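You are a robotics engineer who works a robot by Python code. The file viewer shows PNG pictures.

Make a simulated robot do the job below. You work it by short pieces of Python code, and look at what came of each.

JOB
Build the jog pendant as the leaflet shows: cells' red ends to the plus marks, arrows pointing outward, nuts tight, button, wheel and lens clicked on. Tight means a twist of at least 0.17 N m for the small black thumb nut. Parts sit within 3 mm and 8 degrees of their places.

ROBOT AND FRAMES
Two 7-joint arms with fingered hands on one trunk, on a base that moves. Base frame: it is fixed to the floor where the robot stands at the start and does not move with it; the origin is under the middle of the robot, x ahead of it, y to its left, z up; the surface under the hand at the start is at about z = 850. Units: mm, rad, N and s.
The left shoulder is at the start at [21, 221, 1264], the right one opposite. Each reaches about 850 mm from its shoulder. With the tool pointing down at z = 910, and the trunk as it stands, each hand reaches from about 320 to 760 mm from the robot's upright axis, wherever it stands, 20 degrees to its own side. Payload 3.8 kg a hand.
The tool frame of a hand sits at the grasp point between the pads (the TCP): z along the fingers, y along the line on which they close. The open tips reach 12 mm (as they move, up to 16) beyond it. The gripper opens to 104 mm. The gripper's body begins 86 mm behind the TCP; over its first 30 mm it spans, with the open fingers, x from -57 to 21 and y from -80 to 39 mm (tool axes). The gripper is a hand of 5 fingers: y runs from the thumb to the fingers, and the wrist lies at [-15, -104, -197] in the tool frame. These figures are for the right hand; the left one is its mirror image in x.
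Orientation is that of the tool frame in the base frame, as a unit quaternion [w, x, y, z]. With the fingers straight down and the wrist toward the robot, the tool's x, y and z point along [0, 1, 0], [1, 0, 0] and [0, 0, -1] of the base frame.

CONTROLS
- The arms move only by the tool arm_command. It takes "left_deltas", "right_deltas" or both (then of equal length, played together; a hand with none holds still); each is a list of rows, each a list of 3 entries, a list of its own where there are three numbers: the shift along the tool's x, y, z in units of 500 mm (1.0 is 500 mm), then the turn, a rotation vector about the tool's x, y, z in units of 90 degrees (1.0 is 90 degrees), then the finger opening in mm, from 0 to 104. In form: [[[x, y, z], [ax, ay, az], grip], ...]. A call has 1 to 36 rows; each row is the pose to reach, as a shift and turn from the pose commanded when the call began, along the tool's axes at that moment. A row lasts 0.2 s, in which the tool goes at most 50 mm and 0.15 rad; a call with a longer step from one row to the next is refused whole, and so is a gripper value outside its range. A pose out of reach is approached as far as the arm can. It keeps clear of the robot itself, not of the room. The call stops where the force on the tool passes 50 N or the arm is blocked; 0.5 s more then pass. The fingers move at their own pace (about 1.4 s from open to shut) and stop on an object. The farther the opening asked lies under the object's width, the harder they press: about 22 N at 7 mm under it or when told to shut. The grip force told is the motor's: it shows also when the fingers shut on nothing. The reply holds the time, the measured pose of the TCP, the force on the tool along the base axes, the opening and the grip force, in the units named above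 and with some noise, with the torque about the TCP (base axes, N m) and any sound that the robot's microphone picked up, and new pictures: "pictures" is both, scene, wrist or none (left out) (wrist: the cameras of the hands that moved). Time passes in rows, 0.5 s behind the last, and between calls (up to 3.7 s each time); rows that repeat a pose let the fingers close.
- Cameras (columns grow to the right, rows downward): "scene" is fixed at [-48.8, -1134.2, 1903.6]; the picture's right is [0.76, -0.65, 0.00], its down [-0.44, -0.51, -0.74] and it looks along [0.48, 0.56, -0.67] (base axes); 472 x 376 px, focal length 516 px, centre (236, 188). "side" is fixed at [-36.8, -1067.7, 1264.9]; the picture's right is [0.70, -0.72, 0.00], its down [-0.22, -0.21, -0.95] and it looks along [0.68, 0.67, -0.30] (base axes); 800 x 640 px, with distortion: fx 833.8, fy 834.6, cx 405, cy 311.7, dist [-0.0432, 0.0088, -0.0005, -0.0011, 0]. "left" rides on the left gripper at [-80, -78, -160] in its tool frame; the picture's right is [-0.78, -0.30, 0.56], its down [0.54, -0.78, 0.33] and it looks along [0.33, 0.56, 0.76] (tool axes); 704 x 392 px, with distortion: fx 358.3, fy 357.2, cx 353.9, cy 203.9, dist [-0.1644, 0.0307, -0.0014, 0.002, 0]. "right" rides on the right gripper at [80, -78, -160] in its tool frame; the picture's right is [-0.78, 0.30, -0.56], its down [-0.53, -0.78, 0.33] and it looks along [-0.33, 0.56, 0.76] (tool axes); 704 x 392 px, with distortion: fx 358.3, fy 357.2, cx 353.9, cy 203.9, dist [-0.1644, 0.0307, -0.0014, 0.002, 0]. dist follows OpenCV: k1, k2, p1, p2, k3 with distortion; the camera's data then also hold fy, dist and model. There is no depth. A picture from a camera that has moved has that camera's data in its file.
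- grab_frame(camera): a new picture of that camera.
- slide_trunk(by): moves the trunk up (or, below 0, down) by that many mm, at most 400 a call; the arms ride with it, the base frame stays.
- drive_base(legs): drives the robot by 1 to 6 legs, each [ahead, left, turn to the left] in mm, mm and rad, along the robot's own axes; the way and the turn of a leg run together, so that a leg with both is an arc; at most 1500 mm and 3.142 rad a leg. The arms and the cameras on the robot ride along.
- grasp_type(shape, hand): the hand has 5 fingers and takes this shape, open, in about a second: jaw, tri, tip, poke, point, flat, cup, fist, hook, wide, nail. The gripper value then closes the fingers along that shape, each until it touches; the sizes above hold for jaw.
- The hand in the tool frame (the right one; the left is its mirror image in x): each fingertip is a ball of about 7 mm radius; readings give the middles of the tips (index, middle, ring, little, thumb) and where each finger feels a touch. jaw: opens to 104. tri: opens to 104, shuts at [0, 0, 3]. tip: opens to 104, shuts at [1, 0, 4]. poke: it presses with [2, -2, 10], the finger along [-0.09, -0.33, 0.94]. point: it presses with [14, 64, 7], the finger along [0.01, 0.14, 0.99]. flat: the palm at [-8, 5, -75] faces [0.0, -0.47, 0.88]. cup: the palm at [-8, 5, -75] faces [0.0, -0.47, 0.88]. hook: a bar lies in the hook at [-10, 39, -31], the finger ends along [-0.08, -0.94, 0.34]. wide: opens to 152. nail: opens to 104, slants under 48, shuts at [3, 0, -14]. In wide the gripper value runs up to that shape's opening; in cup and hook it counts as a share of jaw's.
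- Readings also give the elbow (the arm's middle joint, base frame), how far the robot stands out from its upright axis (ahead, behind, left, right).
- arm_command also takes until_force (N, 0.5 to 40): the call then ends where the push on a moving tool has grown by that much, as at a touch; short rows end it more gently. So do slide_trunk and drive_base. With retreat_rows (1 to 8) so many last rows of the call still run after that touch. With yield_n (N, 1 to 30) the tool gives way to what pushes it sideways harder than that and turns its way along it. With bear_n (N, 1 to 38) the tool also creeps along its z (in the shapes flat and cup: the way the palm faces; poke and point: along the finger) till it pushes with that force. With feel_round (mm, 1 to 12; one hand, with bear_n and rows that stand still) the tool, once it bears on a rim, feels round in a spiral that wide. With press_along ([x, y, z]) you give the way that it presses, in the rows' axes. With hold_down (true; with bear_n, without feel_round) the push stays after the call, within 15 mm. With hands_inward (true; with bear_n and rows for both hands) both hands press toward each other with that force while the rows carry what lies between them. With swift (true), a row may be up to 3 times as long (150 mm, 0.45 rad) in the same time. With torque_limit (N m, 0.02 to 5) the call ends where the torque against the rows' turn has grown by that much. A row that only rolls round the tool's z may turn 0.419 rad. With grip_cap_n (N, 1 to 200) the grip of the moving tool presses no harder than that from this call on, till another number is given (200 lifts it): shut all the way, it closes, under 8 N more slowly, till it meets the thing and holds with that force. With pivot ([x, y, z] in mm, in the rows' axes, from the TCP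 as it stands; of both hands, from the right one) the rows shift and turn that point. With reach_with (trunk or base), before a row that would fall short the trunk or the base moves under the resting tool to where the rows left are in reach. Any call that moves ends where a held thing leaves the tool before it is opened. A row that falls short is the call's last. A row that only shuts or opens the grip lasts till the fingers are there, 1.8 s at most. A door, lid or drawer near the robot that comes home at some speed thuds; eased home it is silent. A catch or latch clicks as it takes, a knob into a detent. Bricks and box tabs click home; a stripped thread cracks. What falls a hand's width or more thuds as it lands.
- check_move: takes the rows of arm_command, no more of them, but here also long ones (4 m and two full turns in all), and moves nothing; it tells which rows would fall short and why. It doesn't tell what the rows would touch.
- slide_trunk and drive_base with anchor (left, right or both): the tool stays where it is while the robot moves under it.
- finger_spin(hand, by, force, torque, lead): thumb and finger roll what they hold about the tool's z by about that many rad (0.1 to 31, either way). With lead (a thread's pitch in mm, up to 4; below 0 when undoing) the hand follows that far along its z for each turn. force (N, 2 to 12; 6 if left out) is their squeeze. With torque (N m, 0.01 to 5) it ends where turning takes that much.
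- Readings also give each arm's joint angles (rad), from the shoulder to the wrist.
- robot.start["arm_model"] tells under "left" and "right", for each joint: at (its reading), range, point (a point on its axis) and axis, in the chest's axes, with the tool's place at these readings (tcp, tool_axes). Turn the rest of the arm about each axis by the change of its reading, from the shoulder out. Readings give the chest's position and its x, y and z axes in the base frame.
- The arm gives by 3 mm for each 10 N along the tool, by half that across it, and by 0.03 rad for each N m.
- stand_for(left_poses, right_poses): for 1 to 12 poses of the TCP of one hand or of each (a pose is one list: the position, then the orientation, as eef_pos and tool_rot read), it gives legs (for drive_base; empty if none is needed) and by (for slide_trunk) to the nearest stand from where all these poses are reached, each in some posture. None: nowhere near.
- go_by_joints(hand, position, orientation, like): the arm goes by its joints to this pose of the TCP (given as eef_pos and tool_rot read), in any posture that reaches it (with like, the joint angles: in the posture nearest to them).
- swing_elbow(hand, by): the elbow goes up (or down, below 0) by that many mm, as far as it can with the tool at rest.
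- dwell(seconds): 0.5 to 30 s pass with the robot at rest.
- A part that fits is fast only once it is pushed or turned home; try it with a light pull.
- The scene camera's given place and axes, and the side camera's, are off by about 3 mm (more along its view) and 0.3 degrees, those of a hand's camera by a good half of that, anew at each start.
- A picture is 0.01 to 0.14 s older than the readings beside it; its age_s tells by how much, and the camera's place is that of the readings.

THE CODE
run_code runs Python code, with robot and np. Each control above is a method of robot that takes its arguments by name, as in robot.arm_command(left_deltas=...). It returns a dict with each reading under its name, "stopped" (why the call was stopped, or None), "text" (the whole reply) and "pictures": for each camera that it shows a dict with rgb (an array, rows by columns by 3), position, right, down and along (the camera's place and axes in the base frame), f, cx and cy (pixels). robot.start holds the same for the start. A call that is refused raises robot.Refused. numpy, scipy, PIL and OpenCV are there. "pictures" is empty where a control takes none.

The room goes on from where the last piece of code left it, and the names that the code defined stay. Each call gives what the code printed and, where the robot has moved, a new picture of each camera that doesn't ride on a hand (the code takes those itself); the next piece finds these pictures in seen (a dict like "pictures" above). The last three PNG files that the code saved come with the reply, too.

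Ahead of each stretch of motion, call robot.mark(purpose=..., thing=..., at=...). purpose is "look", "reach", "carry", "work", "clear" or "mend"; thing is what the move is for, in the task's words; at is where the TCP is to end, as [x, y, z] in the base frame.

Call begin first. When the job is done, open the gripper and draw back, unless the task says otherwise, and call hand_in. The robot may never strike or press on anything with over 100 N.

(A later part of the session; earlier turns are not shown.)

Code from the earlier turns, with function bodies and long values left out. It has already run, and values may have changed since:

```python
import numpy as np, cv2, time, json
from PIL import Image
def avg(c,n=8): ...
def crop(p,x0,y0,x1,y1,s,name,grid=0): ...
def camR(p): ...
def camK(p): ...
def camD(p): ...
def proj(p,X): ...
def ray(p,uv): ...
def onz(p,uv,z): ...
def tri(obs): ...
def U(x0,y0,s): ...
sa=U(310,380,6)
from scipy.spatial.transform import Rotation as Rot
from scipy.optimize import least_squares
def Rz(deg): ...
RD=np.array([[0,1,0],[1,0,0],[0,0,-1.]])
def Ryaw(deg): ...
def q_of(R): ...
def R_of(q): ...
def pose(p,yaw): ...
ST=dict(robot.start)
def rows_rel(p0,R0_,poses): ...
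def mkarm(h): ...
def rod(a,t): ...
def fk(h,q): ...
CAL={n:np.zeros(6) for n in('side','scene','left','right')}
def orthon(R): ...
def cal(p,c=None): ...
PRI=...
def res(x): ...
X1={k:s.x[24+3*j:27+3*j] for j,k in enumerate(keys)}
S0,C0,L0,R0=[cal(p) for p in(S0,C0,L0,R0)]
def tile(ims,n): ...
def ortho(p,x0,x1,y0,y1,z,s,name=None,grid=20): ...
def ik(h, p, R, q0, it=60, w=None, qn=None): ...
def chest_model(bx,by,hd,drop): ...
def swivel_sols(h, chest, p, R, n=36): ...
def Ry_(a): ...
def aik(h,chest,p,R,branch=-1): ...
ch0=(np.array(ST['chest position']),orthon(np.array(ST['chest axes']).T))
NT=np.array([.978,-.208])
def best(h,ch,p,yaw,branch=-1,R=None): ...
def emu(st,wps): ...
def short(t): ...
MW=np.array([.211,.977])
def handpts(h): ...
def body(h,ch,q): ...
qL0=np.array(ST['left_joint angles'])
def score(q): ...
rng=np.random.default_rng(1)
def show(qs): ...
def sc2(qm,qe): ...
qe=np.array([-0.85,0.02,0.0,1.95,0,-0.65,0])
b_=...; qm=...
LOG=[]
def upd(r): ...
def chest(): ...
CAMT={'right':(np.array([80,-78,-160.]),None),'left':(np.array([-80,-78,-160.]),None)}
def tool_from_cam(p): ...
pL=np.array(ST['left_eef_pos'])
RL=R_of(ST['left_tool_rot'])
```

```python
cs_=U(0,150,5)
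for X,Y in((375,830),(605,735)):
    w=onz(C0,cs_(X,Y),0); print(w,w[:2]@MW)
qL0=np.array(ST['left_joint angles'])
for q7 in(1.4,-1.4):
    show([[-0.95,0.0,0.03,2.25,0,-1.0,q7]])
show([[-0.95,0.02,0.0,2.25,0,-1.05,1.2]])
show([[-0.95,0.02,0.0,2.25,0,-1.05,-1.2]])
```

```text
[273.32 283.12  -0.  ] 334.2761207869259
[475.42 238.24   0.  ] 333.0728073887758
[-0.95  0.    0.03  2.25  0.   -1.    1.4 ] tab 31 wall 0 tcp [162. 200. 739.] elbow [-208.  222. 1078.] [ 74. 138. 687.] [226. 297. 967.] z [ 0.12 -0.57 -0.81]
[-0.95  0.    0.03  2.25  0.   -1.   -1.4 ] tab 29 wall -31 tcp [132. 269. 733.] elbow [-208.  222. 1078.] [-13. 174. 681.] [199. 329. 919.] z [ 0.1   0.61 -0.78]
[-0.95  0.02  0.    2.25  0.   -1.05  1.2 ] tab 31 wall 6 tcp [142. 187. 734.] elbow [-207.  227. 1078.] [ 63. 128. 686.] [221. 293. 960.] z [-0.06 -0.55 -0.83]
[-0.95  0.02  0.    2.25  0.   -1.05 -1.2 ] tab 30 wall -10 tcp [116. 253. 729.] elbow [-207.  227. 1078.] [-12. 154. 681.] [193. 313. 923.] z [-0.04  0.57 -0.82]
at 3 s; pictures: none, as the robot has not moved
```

```python
q=np.array([-0.95,0.0,0.0,2.25,0,-1.03,1.3])
hp,arm,p,R=body('left',chest(),q)
robot.mark(purpose='clear',thing='idle left hand, out of the way of the tray',at=p.round().tolist())
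r=upd(robot.go_by_joints(hand='left',position=p.tolist(),orientation=q_of(orthon(R)),like=q.tolist()))
print(r['text'])
```

```text
Traceback (most recent call last):
  File "code22", line 5, in <module>
    r=upd(robot.go_by_joints(hand='left',position=p.tolist(),orientation=q_of(orthon(R)),like=q.tolist()))
          ~~~~~~~~~~~~~~~~~~^^^^^^^^^^^^^^^^^^^^^^^^^^^^^^^^^^^^^^^^^^^^^^^^^^^^^^^^^^^^^^^^^^^^^^^^^^^^^
Refused: it found no way there; nothing moved
at 3 s; pictures: scene, side
```

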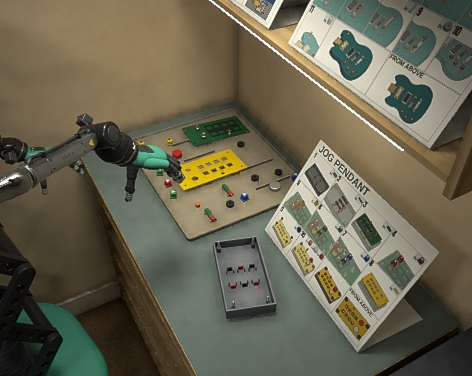

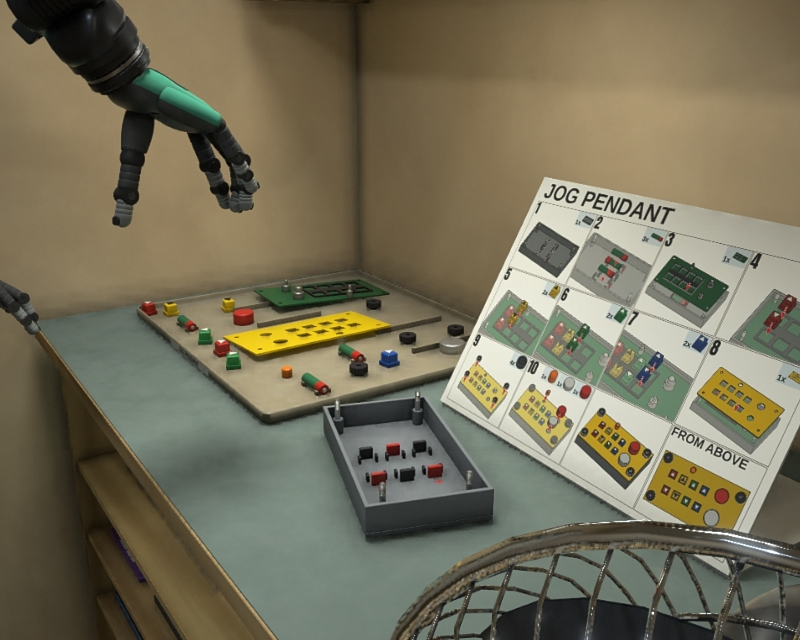

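```python
for q in([-0.95,0.0,0.0,2.25,0,-1.03,1.3],[-0.9,0.02,0.0,2.25,0,-0.9,1.3],[-0.85,0.03,0.0,2.2,0,-0.9,1.3],[-0.9,0.05,0.0,2.25,0,-0.9,1.5]):
    hp,arm,p,R=body('left',chest(),np.array(q)); R=orthon(R)
    t=robot.check_move(left_deltas=rows_rel(pL,RL,[(p,R,40)]))['text']
    print(p.round(),t)
    print('  lower:',short(robot.check_move(left_deltas=rows_rel(pL,RL,[(p,R,40),(p-[0,0,120],R,40)]))['text']))
```

```text
[151. 184. 737.] left hand would fall short: row 1 (row 1: the arm would meet the robot's body; short by 69.0 mm and 0.384 rad; no clear posture reaches the last pose from here; it does with the base -71.0 mm ahead and 71.0 to the left; with reach_with the robot looks for a place from which the rows are in reach)
left fingertips at the last pose, as now bent (base frame): [[177.0, 225.0, 705.0], [161.0, 230.0, 700.0], [146.0, 238.0, 699.0], [130.0, 250.0, 713.0], [131.0, 137.0, 768.0]]
  lower: left hand would fall short: row 1, 2 (row 1: the arm would meet the robot's body; short by 69.0 mm and 0.384 rad; no clear posture reaches the last pose from here; it does with the base -100.0 mm ahead and 0.0 to the left; with reach_with the robot looks for a place from which the rows are in reach)
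[203. 187. 754.] every row is in reach
left fingertips at the last pose, as now bent (base frame): [[235.0, 228.0, 728.0], [221.0, 233.0, 720.0], [206.0, 241.0, 717.0], [188.0, 254.0, 728.0], [177.0, 140.0, 780.0]]
  lower: every row is in reach
[213. 189. 743.] every row is in reach
left fingertips at the last pose, as now bent (base frame): [[245.0, 230.0, 717.0], [231.0, 235.0, 710.0], [216.0, 243.0, 706.0], [199.0, 256.0, 717.0], [187.0, 143.0, 769.0]]
  lower: every row is in reach
[209. 193. 757.] every row is in reach
left fingertips at the last pose, as now bent (base frame): [[235.0, 236.0, 728.0], [220.0, 239.0, 720.0], [204.0, 244.0, 716.0], [184.0, 255.0, 726.0], [191.0, 144.0, 785.0]]
  lower: every row is in reach
at 3 s; pictures: scene, side
```

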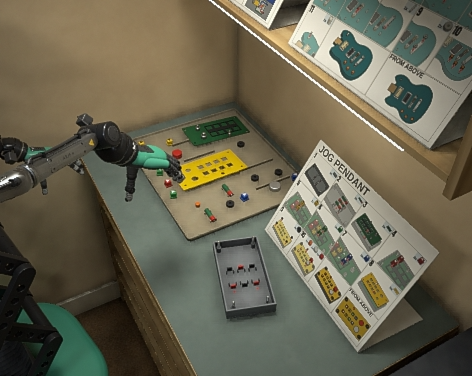

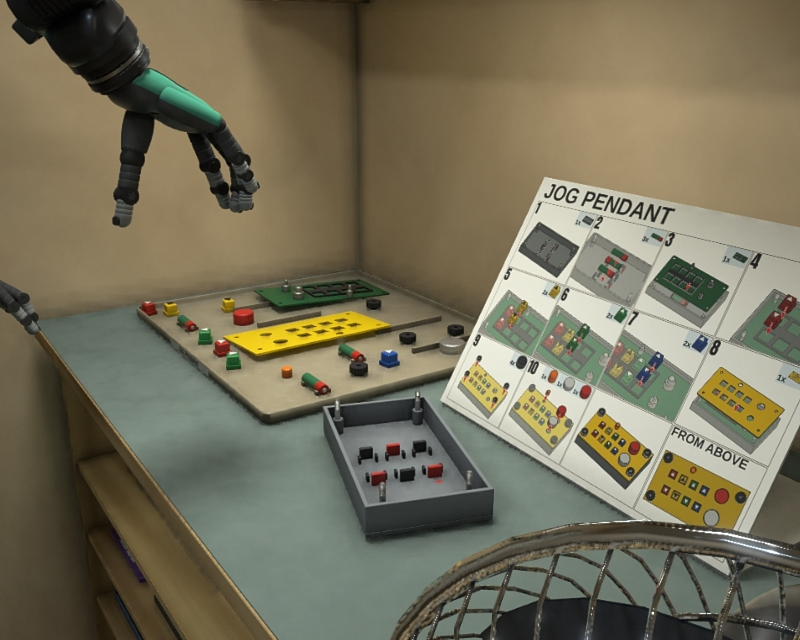

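```python
from scipy.ndimage import gaussian_filter1d
RCT={'right':orthon(np.array([[-0.7773,0.2948,-0.5558],[-0.5328,-0.7782,0.3324],[-0.3346,0.5545,0.762]]).T),'left':orthon(np.array([[-0.7754,-0.296,0.5578],[0.5352,-0.7768,0.3319],[0.335,0.5559,0.7607]]).T)}
CAMT={'right':(np.array([80.5,-78,-160.]),RCT['right']),'left':(np.array([-80,-78,-160.]),RCT['left'])}
PAIRS=[]
def snap(c,n=1):
    p=avg(c,n); p['name']=c; return cal(p)
def meas(h='right'):
    p=robot.grab_frame(camera=h)['pictures'][h]; p['name']=h
    return tool_from_cam(p)
def yaw_of(R): return np.degrees(np.arctan2(R[1,1],R[0,1]))
GRIP={'left':104.,'right':104.}
def plan(p0,R0_,g0,wps,v=40.,w=.125,rnd=18.,ease=True):
    # wps: (position, rotation or yaw, grip); returns world poses, one for each row
    W=[(np.array(p0,float),R0_,g0)]+[(np.array(p,float),Ryaw(R) if np.isscalar(R) else R,g) for p,R,g in wps]
    D=[]
    for (pa,Ra,ga),(pb,Rb,gb) in zip(W[:-1],W[1:]):
        rv=Rot.from_matrix(Ra.T@Rb).as_rotvec()
        L=max(np.linalg.norm(pb-pa),np.linalg.norm(rv)*v/w,1e-3); n=max(2,int(L*2))
        t=np.arange(n)/n
        q=(Rot.from_matrix(Ra)*Rot.from_rotvec(t[:,None]*rv)).as_quat()
        D.append(np.c_[pa+t[:,None]*(pb-pa),q,ga+t*(gb-ga)])
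    D.append(np.r_[W[-1][0],Rot.from_matrix(W[-1][1]).as_quat(),W[-1][2]][None]); D=np.vstack(D)
    for i in range(1,len(D)):
        if D[i,3:7]@D[i-1,3:7]<0: D[i,3:7]*=-1
    if rnd and len(wps)>1:
        k=int(rnd*8); E=np.vstack([np.repeat(D[:1],k,0),D,np.repeat(D[-1:],k,0)])
        D=gaussian_filter1d(E,rnd,axis=0,mode='nearest')
    Q=Rot.from_quat(D[:,3:7])
    ds=np.maximum(np.linalg.norm(np.diff(D[:,:3],axis=0),axis=1)/v,(Q[:-1].inv()*Q[1:]).magnitude()/w)+1e-9
    s=np.r_[0,np.cumsum(ds)]; S=s[-1]
    n=int(np.ceil(S+(1.2 if ease and S>1 else 0))); n=max(n,1)
    wts=np.ones(n)
    if ease and n>=3: wts[0]=.5; wts[-1]=.35
    while (wts/wts.sum()*S).max()>1.12: wts=np.insert(wts,1,1.)
    ss=np.cumsum(wts)/wts.sum()*S
    E=np.c_[[np.interp(ss,s,D[:,j]) for j in range(8)]].T
    out=[(e[:3],Rot.from_quat(e[3:7]).as_matrix(),float(np.clip(e[7],0,152))) for e in E]
    out[-1]=W[-1]
    return out
def brief(r,h='right'):
    print('t',r['time_s'],'stopped:',r['stopped'],'| pos',r[h+'_eef_pos'],'F',r[h+'_force'],'T',r[h+'_ft_torque'],'w',r[h+'_grip_width'],'gf',r[h+'_grip_force'],'| q',r[h+'_joint angles'],'elbow',r[h+'_elbow'])
    known=('time_s','left_','right_eef','right_tool','right_force:','right_ft_torque','right_grip_','right_shape','right_fingertips','right_joint','right_elbow','trunk travel','robot x','stands out','chest ')
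    for l in r['text'].split('\n'):
        if not l.startswith(known): print('   >',l)
def go(wps,h='right',v=40.,w=.125,rnd=18.,hold=0,check=True,dry=False,base=None,ease=True,**kw):
    p0,R0_=meas(h) if base is None else base
    poses=plan(p0,R0_,GRIP[h],wps,v,w,rnd,ease); poses+=[poses[-1]]*hold
    rows=rows_rel(p0,R0_,poses)
    assert len(rows)<=36,len(rows)
    if check or dry:
        c=robot.check_move(**{h+'_deltas':rows})
        if dry or not c['text'].startswith('every row'):
            print(len(rows),'rows:',short(c['text'])); 
            if dry: return None
            raise RuntimeError('not in reach')
    r=upd(robot.arm_command(**{h+'_deltas':rows},pictures='none',**kw)); GRIP[h]=poses[-1][2]
    brief(r,h)
    p,R=meas(h); PAIRS.append((h,p,R,r[h+'_eef_pos'],r[h+'_tool_rot']))
    print('   at',p,'yaw %.2f'%yaw_of(R),'off',p-poses[-1][0],'turn off',np.degrees(Rot.from_matrix(R@poses[-1][1].T).as_rotvec()),len(rows),'rows')
    return r
hp,arm,p,R=body('left',chest(),np.array([-0.9,0.05,0.0,2.25,0,-0.9,1.5])); R=orthon(R)
robot.mark(purpose='clear',thing='idle left hand, out of the way of the tray',at=[200,198,757])
r=go([([200,198,757],R,15)],h='left')
print(r['stands out'],r['left_fingertips'])
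```

```text
t 6.4 stopped: None | pos [200.2, 199.1, 758.4] F [0.0, -0.1, -0.2] T [0.03, 0.02, -0.01] w 17.0 gf 0.1 | q [-0.937, 0.218, -0.04, 2.267, -0.016, -0.881, 1.682] elbow [-202.1, 283.0, 1080.9]
   > left joints allow a turn about the tool's z of: [5.76, -1.222]
   at [200.3  198.55 756.62] yaw 68.03 off [ 0.3   0.55 -0.38] turn off [ 0.1   0.21 -0.01] 14 rows
[456.0, 316.0, 341.0, 560.0] [[-6.1, 11.1, 2.6], [11.5, 15.2, 2.5], [26.8, 15.1, 0.5], [43.5, 17.0, -12.0], [-0.9, -11.8, 1.5]]
at 6 s; pictures: scene, side
```

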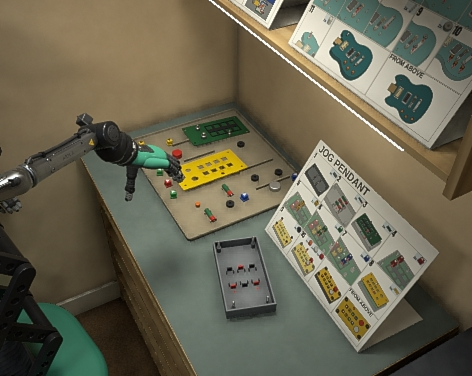

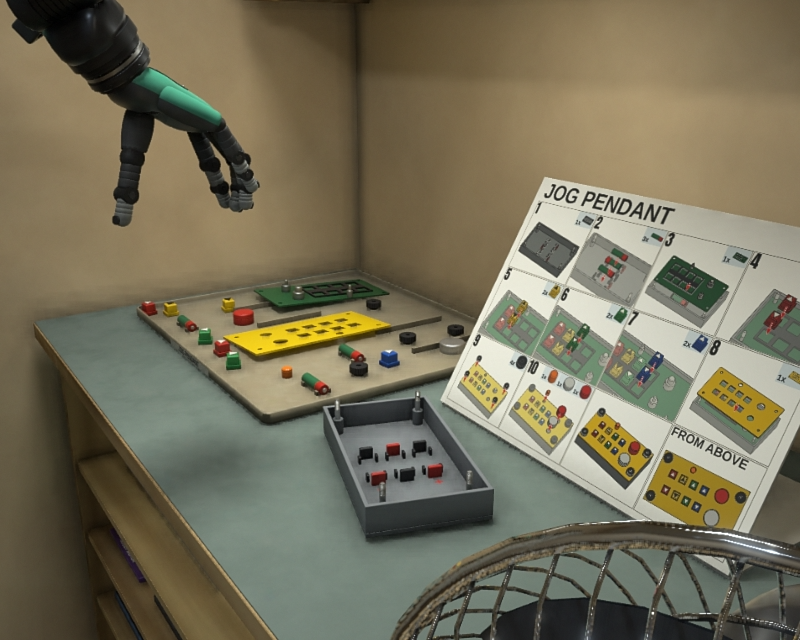

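```python
robot.mark(purpose='reach',thing='first cell',at=[577,-308,867])
r=upd(robot.drive_base(legs=[[72,-98,0.087]])); print(r['text'])
R1=snap('right',3)
```

```text
time_s: 8.2
left_eef_pos: [257.3, 119.0, 759.3]
left_tool_rot: [0.186, 0.079, 0.937, -0.285]
left_force: [0.6, 0.1, 0.2]
left_ft_torque: [0.01, -0.02, 0.0]
left_grip_width: 15.4
left_grip_force: 0.0
left_shape: jaw
left_fingertips: [[-5.7, 13.2, 3.6], [10.8, 15.4, 3.9], [26.8, 15.1, 0.5], [43.5, 17.0, -12.0], [0.3, -14.7, 3.1]]
left_joint angles: [-0.942, 0.22, -0.038, 2.269, -0.014, -0.878, 1.681]
left_elbow: [-146.6, 169.7, 1080.0]
right_eef_pos: [486.6, -411.9, 1117.9]
right_tool_rot: [0.0, 0.675, 0.738, 0.0]
right_force: [0.0, 0.1, 0.5]
right_ft_torque: [0.03, 0.01, 0.01]
right_grip_width: 103.7
right_grip_force: 0.1
right_shape: jaw
right_fingertips: [[5.5, 57.6, 3.5], [-11.6, 58.8, 4.2], [-27.4, 59.0, -0.8], [-43.4, 56.9, -19.1], [-0.7, -58.7, 2.6]]
right_joint angles: [0.586, 2.082, -0.545, 2.344, 1.536, -0.763, 0.667]
right_elbow: [95.9, -581.3, 1387.7]
trunk travel left (down, up): [-336.0, 121.0]
robot x, y, heading: [76.3, -93.3, 0.089]
stands out: [455.0, 385.0, 343.0, 560.0]
chest position: [58.1, -97.3, 1265.6]
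chest axes: [[0.9954, 0.0877, -0.0395], [-0.0878, 0.9961, -0.0003], [0.0393, 0.0038, 0.9992]]
at 8 s; pictures: scene, side
```

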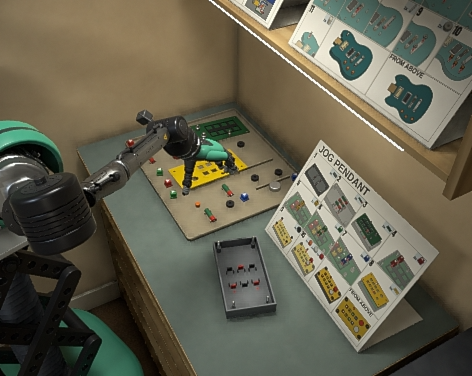

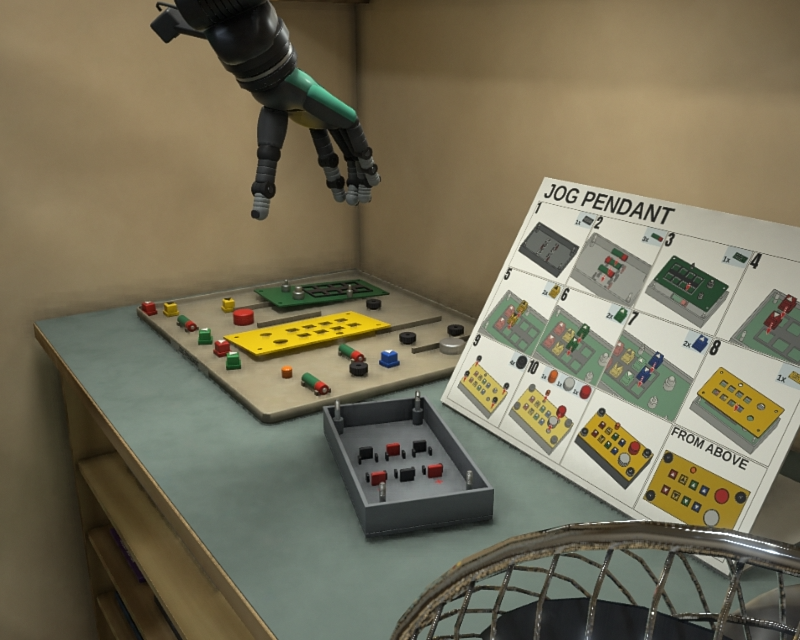

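```python
r=upd(robot.grasp_type(shape='tip',hand='right')); brief(r); print(r['right_fingertips'])
R1b=snap('right',3); S1=snap('side',3); C1=snap('scene',3); ST1=dict(ST); M1=meas()
r=upd(robot.slide_trunk(by=-130)); print(r['text'])
R2=snap('right',3); S2=snap('side',3); C2=snap('scene',3); ST2=dict(ST); M2=meas()
def overlay(p,X,x0,y0,x1,y1,s,name=None,lines=(),grid=20,col=(0,255,255)):
    c=crop(p,x0,y0,x1,y1,s,'tmp_.jpg',grid)
    f=lambda uv:(int(round(((uv[0]-x0+.5)*s-.5)*16)),int(round(((uv[1]-y0+.5)*s-.5)*16)))
    if len(X):
        for uv in proj(p,np.array(X)):
            if abs(uv).max()<3000: cv2.circle(c,f(uv),24,col,-1,cv2.LINE_AA,4)
    for L in lines:
        uv=proj(p,np.array(L))
        if abs(uv).max()<3000: cv2.polylines(c,[np.array([f(a) for a in uv])],False,col,1,cv2.LINE_AA,4)
    if name: Image.fromarray(c).save(name)
    return c
overlay(R1,list(X1.values()),0,0,704,392,2,'a.png'); overlay(R2,list(X1.values()),0,0,704,392,2,'b.png')
```

```text
t 9.1 stopped: None | pos [486.8, -411.9, 1117.7] F [-0.3, 0.6, 0.7] T [0.0, -0.06, 0.04] w 103.3 gf 0.0 | q [0.586, 2.082, -0.545, 2.344, 1.534, -0.763, 0.668] elbow [95.1, -578.9, 1385.0]
[[1.3, 57.5, 3.0], [-9.9, -3.8, -44.7], [-24.8, -6.7, -52.0], [-37.4, -9.2, -56.0], [-0.7, -58.7, 2.6]]
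time_s: 11.3
left_eef_pos: [257.0, 119.3, 628.6]
left_tool_rot: [0.187, 0.081, 0.936, -0.285]
left_force: [-0.2, 0.2, -0.5]
left_ft_torque: [-0.02, 0.02, 0.02]
left_grip_width: 15.4
left_grip_force: 0.1
left_shape: jaw
left_fingertips: [[-5.7, 13.2, 3.6], [10.8, 15.4, 3.9], [26.8, 15.1, 0.5], [43.5, 17.0, -12.0], [0.3, -14.7, 3.1]]
left_joint angles: [-0.951, -0.18, 0.096, 2.332, 0.112, -0.801, 1.183]
left_elbow: [-122.0, 56.7, 972.9]
right_eef_pos: [485.2, -411.8, 988.6]
right_tool_rot: [0.001, 0.676, 0.736, -0.001]
right_force: [-0.3, 1.1, 0.0]
right_ft_torque: [-0.02, -0.01, -0.01]
right_grip_width: 104.2
right_grip_force: 0.0
right_shape: tip
right_fingertips: [[0.4, 57.9, 2.1], [-8.6, -4.1, -46.5], [-25.2, -6.7, -55.3], [-36.1, -8.3, -61.0], [0.5, -59.2, 1.8]]
right_joint angles: [0.915, 2.192, -0.689, 2.447, 1.618, -0.763, 0.599]
right_elbow: [90.6, -567.8, 1252.5]
trunk travel left (down, up): [-206.0, 251.0]
robot x, y, heading: [76.1, -93.1, 0.089]
stands out: [447.0, 385.0, 343.0, 546.0]
chest position: [94.6, -93.1, 1129.9]
chest axes: [[0.9823, 0.0865, -0.1662], [-0.0877, 0.9961, 0.0], [0.1655, 0.0145, 0.9861]]
at 11 s; pictures: scene, side, a.png, b.png
```

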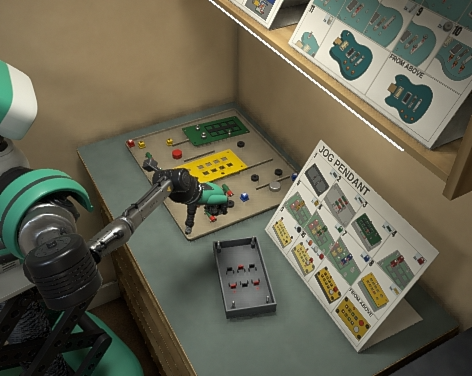

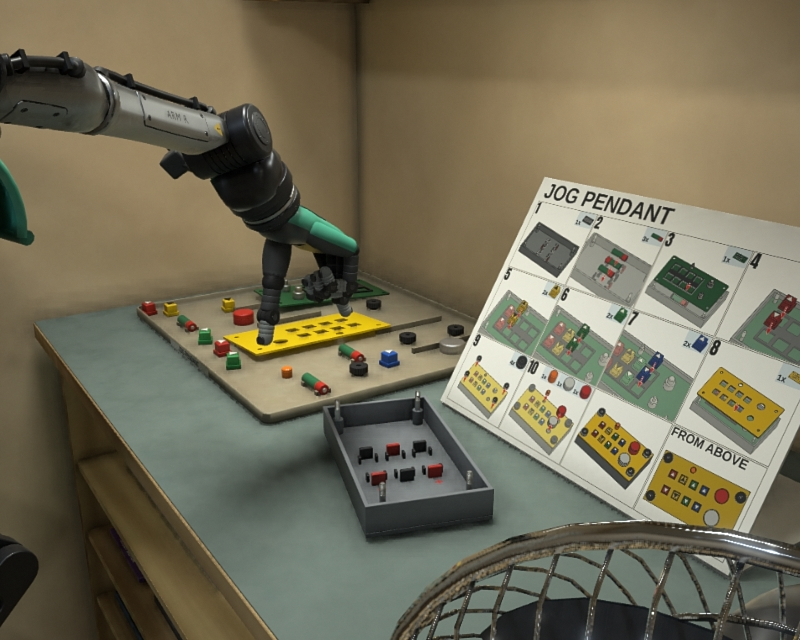

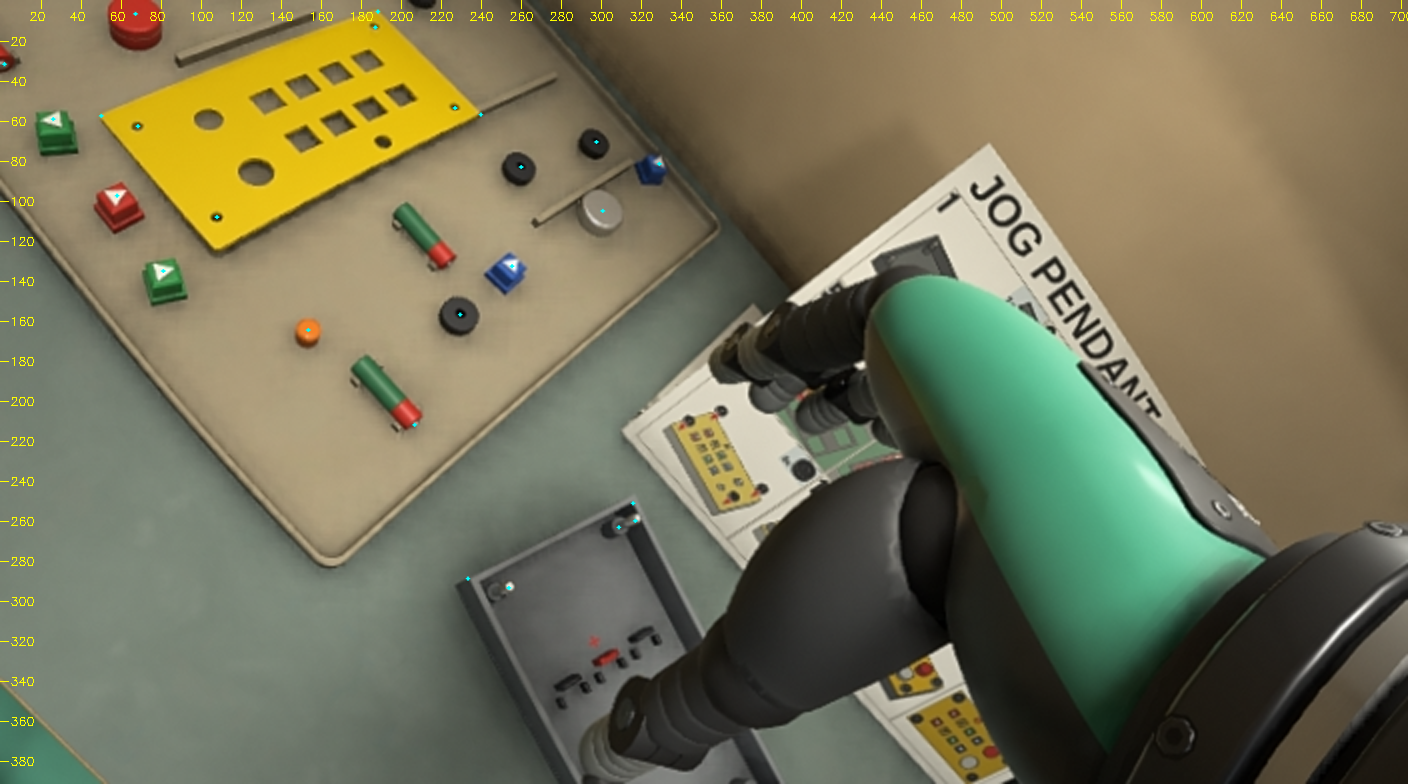

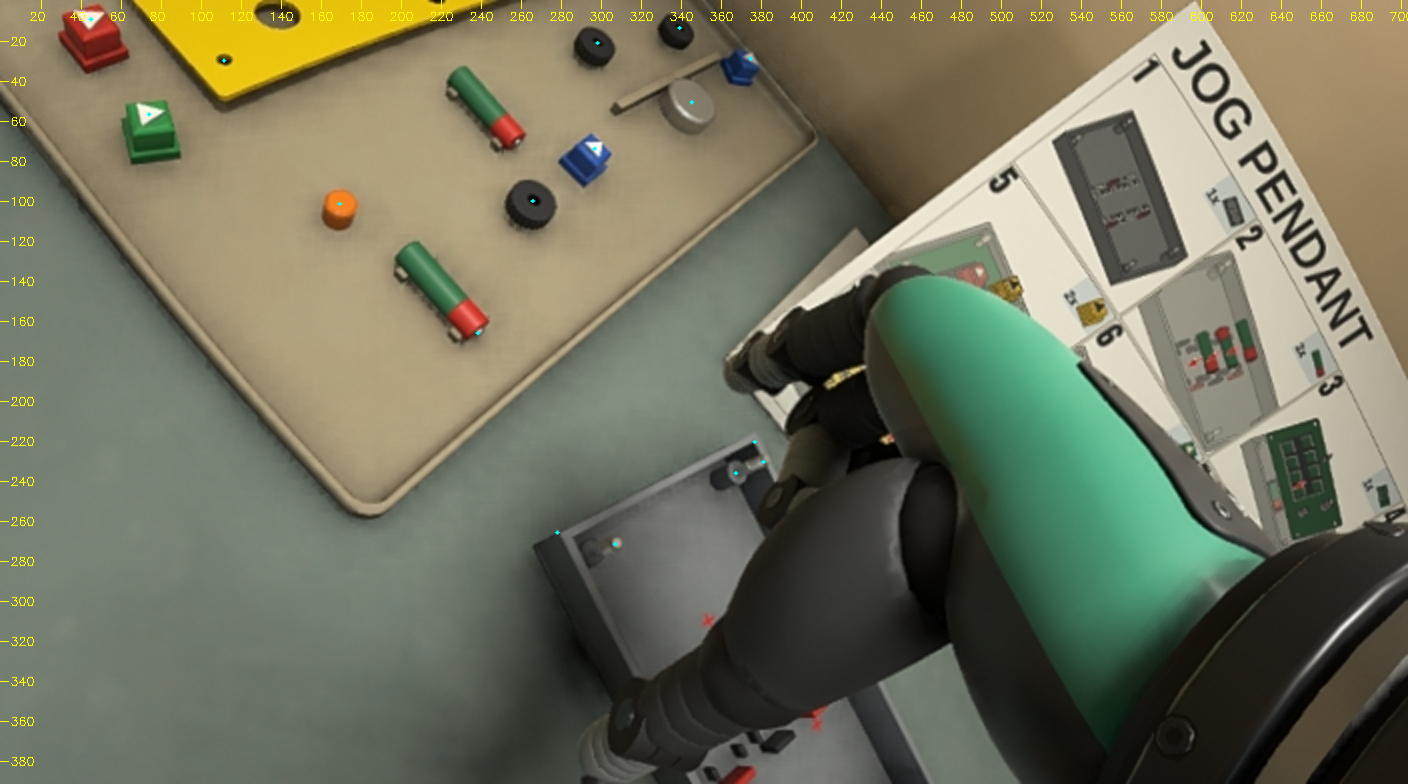

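```python
from scipy.ndimage import map_coordinates, gaussian_filter
def Box(c,R,h,tag='',solid=True,edges=None): return dict(k='box',c=np.array(c,float),R=R,h=np.array(h,float),tag=tag,solid=solid,edges=edges)
def Cyl(c,R,r,hl,tag='',solid=True,parts='stb'): return dict(k='cyl',c=np.array(c,float),R=R,r=r,hl=hl,tag=tag,solid=solid,parts=parts)  # axis = R[:,2]
def Circ(c,R,r,tag=''): return dict(k='circ',c=np.array(c,float),R=R,r=r,tag=tag,solid=False)
def Poly(P,tag='',closed=True): return dict(k='poly',P=np.array(P,float),tag=tag,solid=False,closed=closed)
def nseg(L,step): return int(np.clip(round(L/step),2,40))
def samples(prims,cp,step=1.5,counts=None):
    P=[];T=[];I=[];cn=[]; it=iter(counts) if counts is not None else None
    def cnt(L):
        n=next(it) if it else nseg(L,step); cn.append(n); return n
    def seg(a,b,i):
        n=cnt(np.linalg.norm(b-a)); t=.15+.7*(np.arange(n)+.5)/n if np.linalg.norm(b-a)<25 else .04+.92*(np.arange(n)+.5)/n
        P.append(a+t[:,None]*(b-a)); T.append(np.tile((b-a)/np.linalg.norm(b-a),(n,1))); I.append(np.full(n,i))
    def circ(c,R,r,i):
        n=max(12,cnt(2*np.pi*r)); a=np.arange(n)*2*np.pi/n
        P.append(c+r*(np.cos(a)[:,None]*R[:,0]+np.sin(a)[:,None]*R[:,1])); T.append(-np.sin(a)[:,None]*R[:,0]+np.cos(a)[:,None]*R[:,1]); I.append(np.full(n,i))
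    for i,b in enumerate(prims):
        if b['k']=='box':
            if b['edges']=='': continue
            for ax in range(3):
                o=[j for j in range(3) if j!=ax]
                for s1 in(-1,1):
                    for s2 in(-1,1):
                        kind='v' if ax==2 else('t' if s2>0 else 'b')
                        if b['edges'] and kind not in b['edges']: continue
                        m=np.zeros(3); m[o[0]]=s1; m[o[1]]=s2; e=np.zeros(3); e[ax]=1
                        seg(b['c']+b['R']@((m-e)*b['h']),b['c']+b['R']@((m+e)*b['h']),i)
        elif b['k']=='cyl':
            a=b['R'][:,2]; d=cp-b['c']; d=d-a*(d@a); D=np.linalg.norm(d); d/=D; e=np.cross(a,d); cs=min(b['r']/D,1); sn=np.sqrt(1-cs*cs)
            if 's' in b['parts']:
                for s in(-1,1):
                    o=b['c']+b['r']*(cs*d+s*sn*e); seg(o-a*b['hl'],o+a*b['hl'],i)
            if 't' in b['parts']: circ(b['c']+a*b['hl'],b['R'],b['r'],i)
            if 'b' in b['parts']: circ(b['c']-a*b['hl'],b['R'],b['r'],i)
        elif b['k']=='circ': circ(b['c'],b['R'],b['r'],i)
        elif b['k']=='poly':
            Q=b['P']
            for j in range(len(Q) if b['closed'] else len(Q)-1): seg(Q[j],Q[(j+1)%len(Q)],i)
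    return np.vstack(P),np.vstack(T),np.concatenate(I),cn
def visible(prims,cp,P,eps=.12):
    vis=np.ones(len(P),bool)
    for b in prims:
        if not b['solid']: continue
        o=b['R'].T@(cp-b['c']); d=(P-cp)@b['R']; d=np.where(np.abs(d)<1e-9,1e-9,d)
        if b['k']=='box':
            h=b['h']-eps; t1=(-h-o)/d; t2=(h-o)/d; tn=np.minimum(t1,t2).max(1); tf=np.maximum(t1,t2).min(1)
        else:
            r=b['r']-eps; A=d[:,0]**2+d[:,1]**2; B=d[:,0]*o[0]+d[:,1]*o[1]; C=o[0]**2+o[1]**2-r*r; disc=B*B-A*C; sq=np.sqrt(np.maximum(disc,0))
            h=b['hl']-eps; t1=(-h-o[2])/d[:,2]; t2=(h-o[2])/d[:,2]
            tn=np.maximum((-B-sq)/A,np.minimum(t1,t2)); tf=np.where(disc>0,np.minimum((-B+sq)/A,np.maximum(t1,t2)),-1)
        vis&=~((tn<tf)&(tn<1)&(tf>0))
    return vis
def fimg(p):
    if 'sm' not in p: p['sm']=gaussian_filter(p.get('f32',p['rgb']).astype(np.float32),(.35,.35,0))
    return p['sm']
def search(p,uv,nn,rad):
    im=fimg(p); s=np.arange(-rad-.75,rad+.76,.25); tt=np.c_[-nn[:,1],nn[:,0]]
    prof=0
    for k in(-.7,0,.7):
        xy=uv[:,None,:]+s[None,:,None]*nn[:,None,:]+k*tt[:,None,:]
        prof=prof+cv2.remap(im,xy[...,0].astype(np.float32),xy[...,1].astype(np.float32),cv2.INTER_CUBIC)/3
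    g=np.linalg.norm(prof[:,4:]-prof[:,:-4],axis=2); s=s[2:-2]
    pk=np.zeros_like(g,bool); pk[:,1:-1]=(g[:,1:-1]>=g[:,:-2])&(g[:,1:-1]>g[:,2:])
    sc=np.where(pk,np.sqrt(g)*np.exp(-.5*(s/(rad*.7))**2),0); j=np.clip(sc.argmax(1),1,len(s)-2); ii=np.arange(len(j))
    a,b,c=g[ii,j-1],g[ii,j],g[ii,j+1]; off=np.clip(.5*(a-c)/np.minimum(a-2*b+c,-1e-6),-1,1)
    return s[j]+.25*off,np.where(sc.max(1)>0,b,0)
def inmask(p,uv):
    H_,W_=p['rgb'].shape[:2]; ok=(uv[:,0]>3)&(uv[:,0]<W_-4)&(uv[:,1]>3)&(uv[:,1]<H_-4)
    if p.get('mask') is not None:
        ok&=~p['mask'][np.clip(uv[:,1].round().astype(int),0,H_-1),np.clip(uv[:,0].round().astype(int),0,W_-1)]
    return ok
def efit(model,x0,views,free,prior={},rads=(3,2,1.3,1.0),step=1.5,gmin=7,calfree=(),verbose=True,skip=()):
    x=dict(x0); free=list(free); C={n:CAL[n].copy() for n in CAL}
    def unpack(v):
        y=dict(x); y.update(zip(free,v[:len(free)])); c=dict(C)
        for i,n in enumerate(calfree): c[n]=v[len(free)+6*i:len(free)+6*i+6]
        return y,c
    for rad in rads:
        data=[]
        for p in views:
            q=cal(p,C[p['name']]); pr=model(x,q); P,T,I,cn=samples(pr,q['position'],step)
            uv=proj(q,P); d=proj(q,P+.2*T)-uv; L=np.linalg.norm(d,axis=1)+1e-9; nn=np.c_[-d[:,1],d[:,0]]/L[:,None]
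            ok=visible(pr,q['position'],P)&inmask(p,uv)&np.array([pr[i]['tag'] not in skip for i in I])
            if ok.sum()==0: continue
            o,g=search(p,uv[ok],nn[ok],rad); good=g>gmin; idx=np.where(ok)[0][good]
            wt=np.minimum(g[good]/25,1)**.5*np.minimum(L[idx]/.2*step/1.5,1)**.5
            data.append((p,cn,idx,uv[idx]+o[good,None]*nn[idx],nn[idx],wt))
        def res(v):
            y,c=unpack(v); r=[]
            for p,cn,idx,tg,nn,wt in data:
                q=cal(p,c[p['name']]); P=samples(model(y,q),q['position'],step,cn)[0][idx]
                e=np.sum((proj(q,P)-tg)*nn,1)/.35
                r.append(wt*np.sign(e)*np.sqrt(np.log1p(e*e))*.6)
            r.append(np.array([(y[k]-(s[0] if np.ndim(s) else x0[k]))/(s[1] if np.ndim(s) else s) for k,s in prior.items() if k in free]))
            for n in calfree: r.append(c[n]/PRI[n])
            return np.concatenate(r)
        v0=np.r_[[x[k] for k in free],np.concatenate([C[n] for n in calfree]) if calfree else []]
        s=least_squares(res,v0,method='lm',max_nfev=8*(len(v0)+1),diff_step=None,x_scale=1.)
        x,C=unpack(s.x)
    cov=np.linalg.pinv(s.jac.T@s.jac); sd=np.sqrt(np.diag(cov))
    if verbose:
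        print(' '.join('%s=%.2f(%.2f)'%(k,x[k],sd[i]) for i,k in enumerate(free)))
        for p,cn,idx,tg,nn,wt in data:
            q=cal(p,C[p['name']]); e=np.sum((proj(q,samples(model(x,q),q['position'],step,cn)[0][idx])-tg)*nn,1)
            print('   [%s n=%d med|e|=%.2f]'%(p['name'],len(idx),np.median(np.abs(e)) if len(e) else 0),end='')
        print()
        for n in calfree: print('   cal',n,C[n])
    return (x,C) if calfree else x
def draw(model,x,p,s=6,name=None,pad=12,box=None,step=.8,C=None):
    q=cal(p,None if C is None else C[p['name']]); pr=model(x,q); P,T,I,cn=samples(pr,q['position'],step); P=P[visible(pr,q['position'],P)]
    uv=proj(q,P); H_,W_=p['rgb'].shape[:2]; k=(uv[:,0]>0)&(uv[:,0]<W_)&(uv[:,1]>0)&(uv[:,1]<H_); uv=uv[k]
    if box is None: box=[max(0,int(uv[:,0].min()-pad)),max(0,int(uv[:,1].min()-pad)),min(W_,int(uv[:,0].max()+pad)),min(H_,int(uv[:,1].max()+pad))]
    c=crop(p,*box,s,'tmp_.jpg',0).copy()
    for a in uv: cv2.circle(c,(int(((a[0]-box[0]+.5)*s-.5)*16),int(((a[1]-box[1]+.5)*s-.5)*16)),12,(0,255,255),-1,cv2.LINE_AA,4)
    if name: Image.fromarray(c).save(name)
    return c
def hcat(ims,name=None):
    H_=max(i.shape[0] for i in ims); o=np.hstack([np.pad(i,((0,H_-i.shape[0]),(0,4),(0,0))) for i in ims])
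    if name: Image.fromarray(o).save(name)
    return o
# housing frame: a = to the far side (yaw hy), b = to the left (keys' end)
Hc=np.mean([X1[k] for k in('H_top_FL','H_top_FR','H_top_NR','H_top_NL')],0); hy=-30.7
toH=lambda X:(Rz(hy).T@(np.array(X)-np.r_[Hc[:2],0]))
print(Hc)
for z in(867,869,871):
    print(z,[toH(onz(S0,sa(*u),z))[:2].round(1).tolist() for u in[(335,405),(498,385),(657,367),(412,555),(584,535),(751,511)]])
print('guides',[toH(onz(S0,sa(*u),863))[:2].round(1).tolist() for u in[(297,456),(398,442),(461,438),(562,424),(345,560),(515,539),(682,516)]])
print('studs',[toH(onz(S0,sa(*u),896.3))[:2].round(1).tolist() for u in[(164,120),(646,68),(958,546),(436,616)]])
print('plus',toH(onz(S0,sa(775,608),855)),toH(onz(R2,[353.5,309.8],855)),toH(onz(R1,[296.3,319.7],855)),tri([(R2,[353.5,309.8]),(R1,[296.3,319.7])]))
crop(R1,220,240,400,392,6,'a.png',10); crop(R2,180,100,270,190,10,'b.png',10)
```

```text
[ 501.48 -533.05  884.72]
867 [[-26.9, 35.2], [2.4, 35.3], [31.3, 34.8], [-26.3, -20.6], [2.7, -21.3], [31.7, -20.6]]
869 [[-27.7, 31.4], [1.5, 31.5], [30.2, 31.0], [-27.2, -24.2], [1.7, -24.9], [30.6, -24.2]]
871 [[-28.5, 27.5], [0.5, 27.6], [29.1, 27.1], [-28.0, -27.8], [0.7, -28.5], [29.5, -27.8]]
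guides [[-35.7, 25.9], [-17.7, 26.4], [-6.8, 25.1], [11.5, 25.6], [-35.8, -12.2], [-6.8, -12.5], [22.3, -12.1]]
studs [[-44.5, 98.0], [47.2, 98.5], [42.5, -92.1], [-39.4, -92.2]]
plus [ 32.46 -32.31 855.  ] [  4.69  41.09 855.  ] [  4.55  42.22 855.  ] (array([ 525.78, -498.39,  857.61]), [array([-0.1, -0.5]), array([0.1, 0.4])])
at 11 s; pictures: a.png, b.png
```

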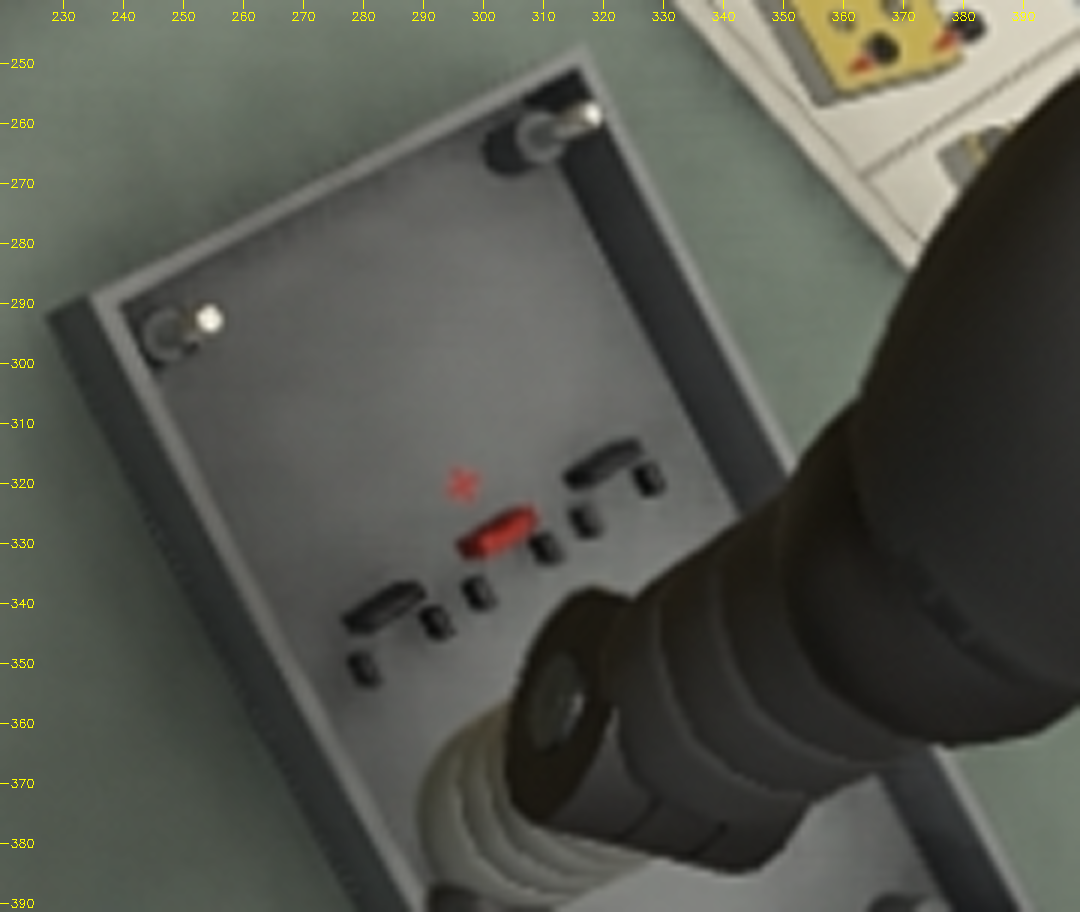

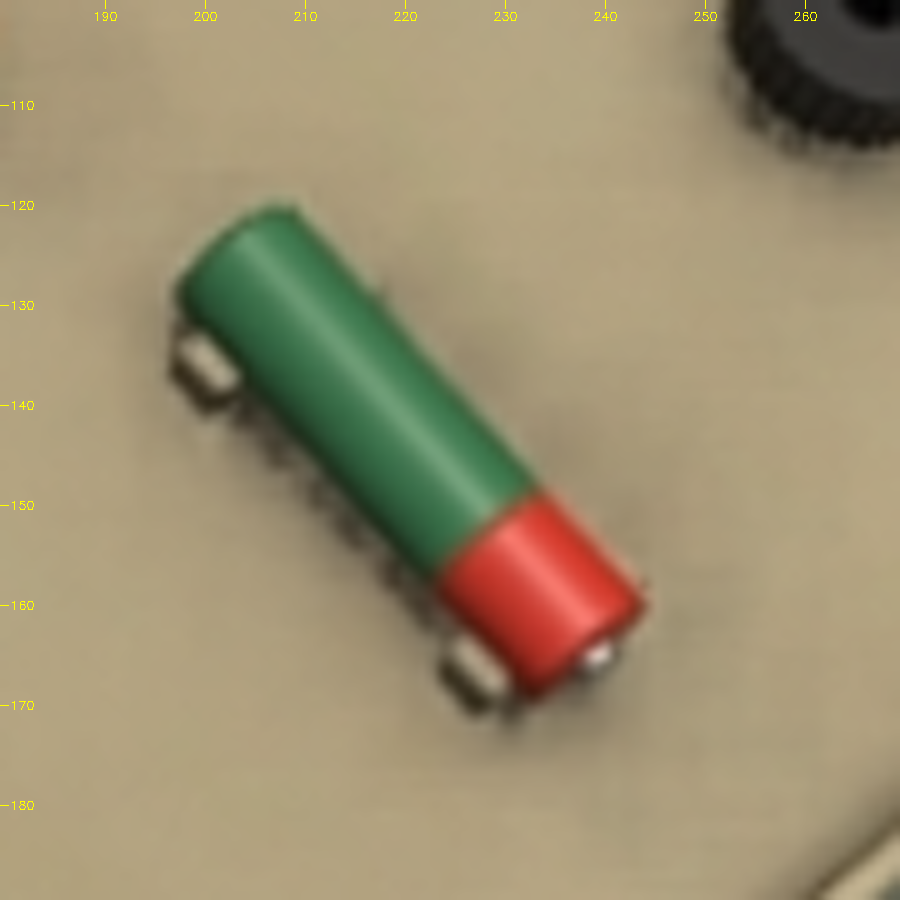

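```python
def polymask(pl):
    m=np.zeros((392,704),np.uint8)
    for p_ in pl: cv2.fillPoly(m,[np.array(p_,np.int32)],1)
    return m>0
OPENM=polymask([[(350,165),(440,130),(470,132),(640,270),(704,255),(704,392),(545,392),(468,328),(384,368),(345,392),(284,392),(284,362),(308,332),(356,302),(378,255),(374,240),(368,210),(350,195)]])
for p in(R0,R1,R1b,R2): p['mask']=OPENM
I3=np.eye(3)
def housing(x,cam=None,holders=True):
    R=Rz(x['hy']); o=np.array([x['hx'],x['hyy'],0]); W=lambda a,b,z:o+R@np.array([a,b,z])
    A,B,t,zt,zf=x['A'],x['B'],x['t'],x['zt'],x['zf']; zb=x['zb']; pr=[]
    zc,hh=(zt+zb)/2,(zt-zb)/2
    for s in(-1,1):
        pr.append(Box(W(s*(A-t/2),0,zc),R,[t/2,B,hh],edges='')); pr.append(Box(W(0,s*(B-t/2),zc),R,[A,t/2,hh],edges=''))
    pr.append(Box(W(0,0,zf-2),R,[A-.5,B-.5,2],edges=''))
    sq=[(1,1),(1,-1),(-1,-1),(-1,1)]
    pr.append(Poly([W(a*A,b*B,zt) for a,b in sq],'rim')); pr.append(Poly([W(a*(A-t),b*(B-t),zt) for a,b in sq],'rimin'))
    pr.append(Poly([W(a*(A-t),b*(B-t),zf) for a,b in sq],'floor'))
    for a,b in sq: pr.append(Poly([W(a*A,b*B,zb+5),W(a*A,b*B,zt)],'corner',closed=False))
    for a,b in studs(x):
        pr.append(Cyl(W(a,b,(zf+x['zB'])/2),R,x['rB'],(x['zB']-zf)/2,'boss'))
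        pr.append(Cyl(W(a,b,(x['zB']+x['zS']-4)/2),R,x['rS'],(x['zS']-4-x['zB'])/2,'stud',parts='s'))
    if holders:
      for i in(-1,0,1):
        for s in(-1,1):
            pr.append(Box(W(i*x['sp'],s*x['pb'],(zf+x['zP'])/2),R,[x['pw'],x['pt'],(x['zP']-zf)/2],'plate'))
            for k in(-1,1): pr.append(Box(W(i*x['sp']+k*x['ga'],s*x['gb'],(zf+x['zG'])/2),R,[x['gw'],x['gl'],(x['zG']-zf)/2],'guide'))
    return pr
def studs(x): return [(x['sa'],x['sb']),(-x['sa'],x['sb']),(x['sa1'],-x['sb']),(-x['sa2'],-x['sb'])]
HM=dict(hx=503.6,hyy=-531.5,hy=-30.7,A=60,B=110,t=3,zt=885.5,zf=856,zb=851,zB=873.7,rB=6,zS=896.3,rS=2.6,sa=46,sb=95.5,sa1=41,sa2=41,sp=29,pb=28,zP=869,pw=7,pt=1.5,ga=9,gb=19,zG=863,gw=1.2,gl=3)
hcat([draw(housing,HM,S0,4),draw(housing,HM,R1,4)],'a.png')
HM=efit(housing,HM,[S0,C0,R0,R1,R2],['hx','hyy','hy','A','B','zt'],rads=(3,2),step=4,skip=('plate','guide','boss','stud','floor'))
HM=efit(housing,HM,[S0,C0,R0,R1,R2],[k for k in HM if k not in('zb','zS')],prior={k:3 for k in HM},rads=(2,1.3,1),step=3)
hcat([draw(housing,HM,S0,4),draw(housing,HM,R1,4)],'b.png')
```

```text
hx=503.26(0.08) hyy=-531.88(0.07) hy=-31.00(0.04) A=59.16(0.06) B=110.01(0.08) zt=883.78(0.10)
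   [side n=290 med|e|=0.32]   [scene n=297 med|e|=0.34]   [right n=132 med|e|=0.21]   [right n=155 med|e|=0.41]   [right n=108 med|e|=0.35]
hx=503.37(0.05) hyy=-531.71(0.04) hy=-30.89(0.03) A=59.60(0.06) B=110.16(0.06) t=3.67(0.06) zt=883.85(0.06) zf=857.30(0.09) zB=873.68(0.24) rB=5.79(0.09) rS=2.82(0.09) sa=46.08(0.12) sb=96.54(0.10) sa1=40.80(0.28) sa2=40.76(0.20) sp=28.96(0.07) pb=28.00(0.07) zP=869.10(0.10) pw=6.85(0.09) pt=1.87(0.08) ga=8.90(0.07) gb=19.19(0.11) zG=864.65(0.11) gw=1.23(0.08) gl=3.19(0.11)
   [side n=833 med|e|=0.18]   [scene n=904 med|e|=0.26]   [right n=345 med|e|=0.17]   [right n=367 med|e|=0.44]   [right n=195 med|e|=0.26]
at 11 s; pictures: a.png, b.png
```

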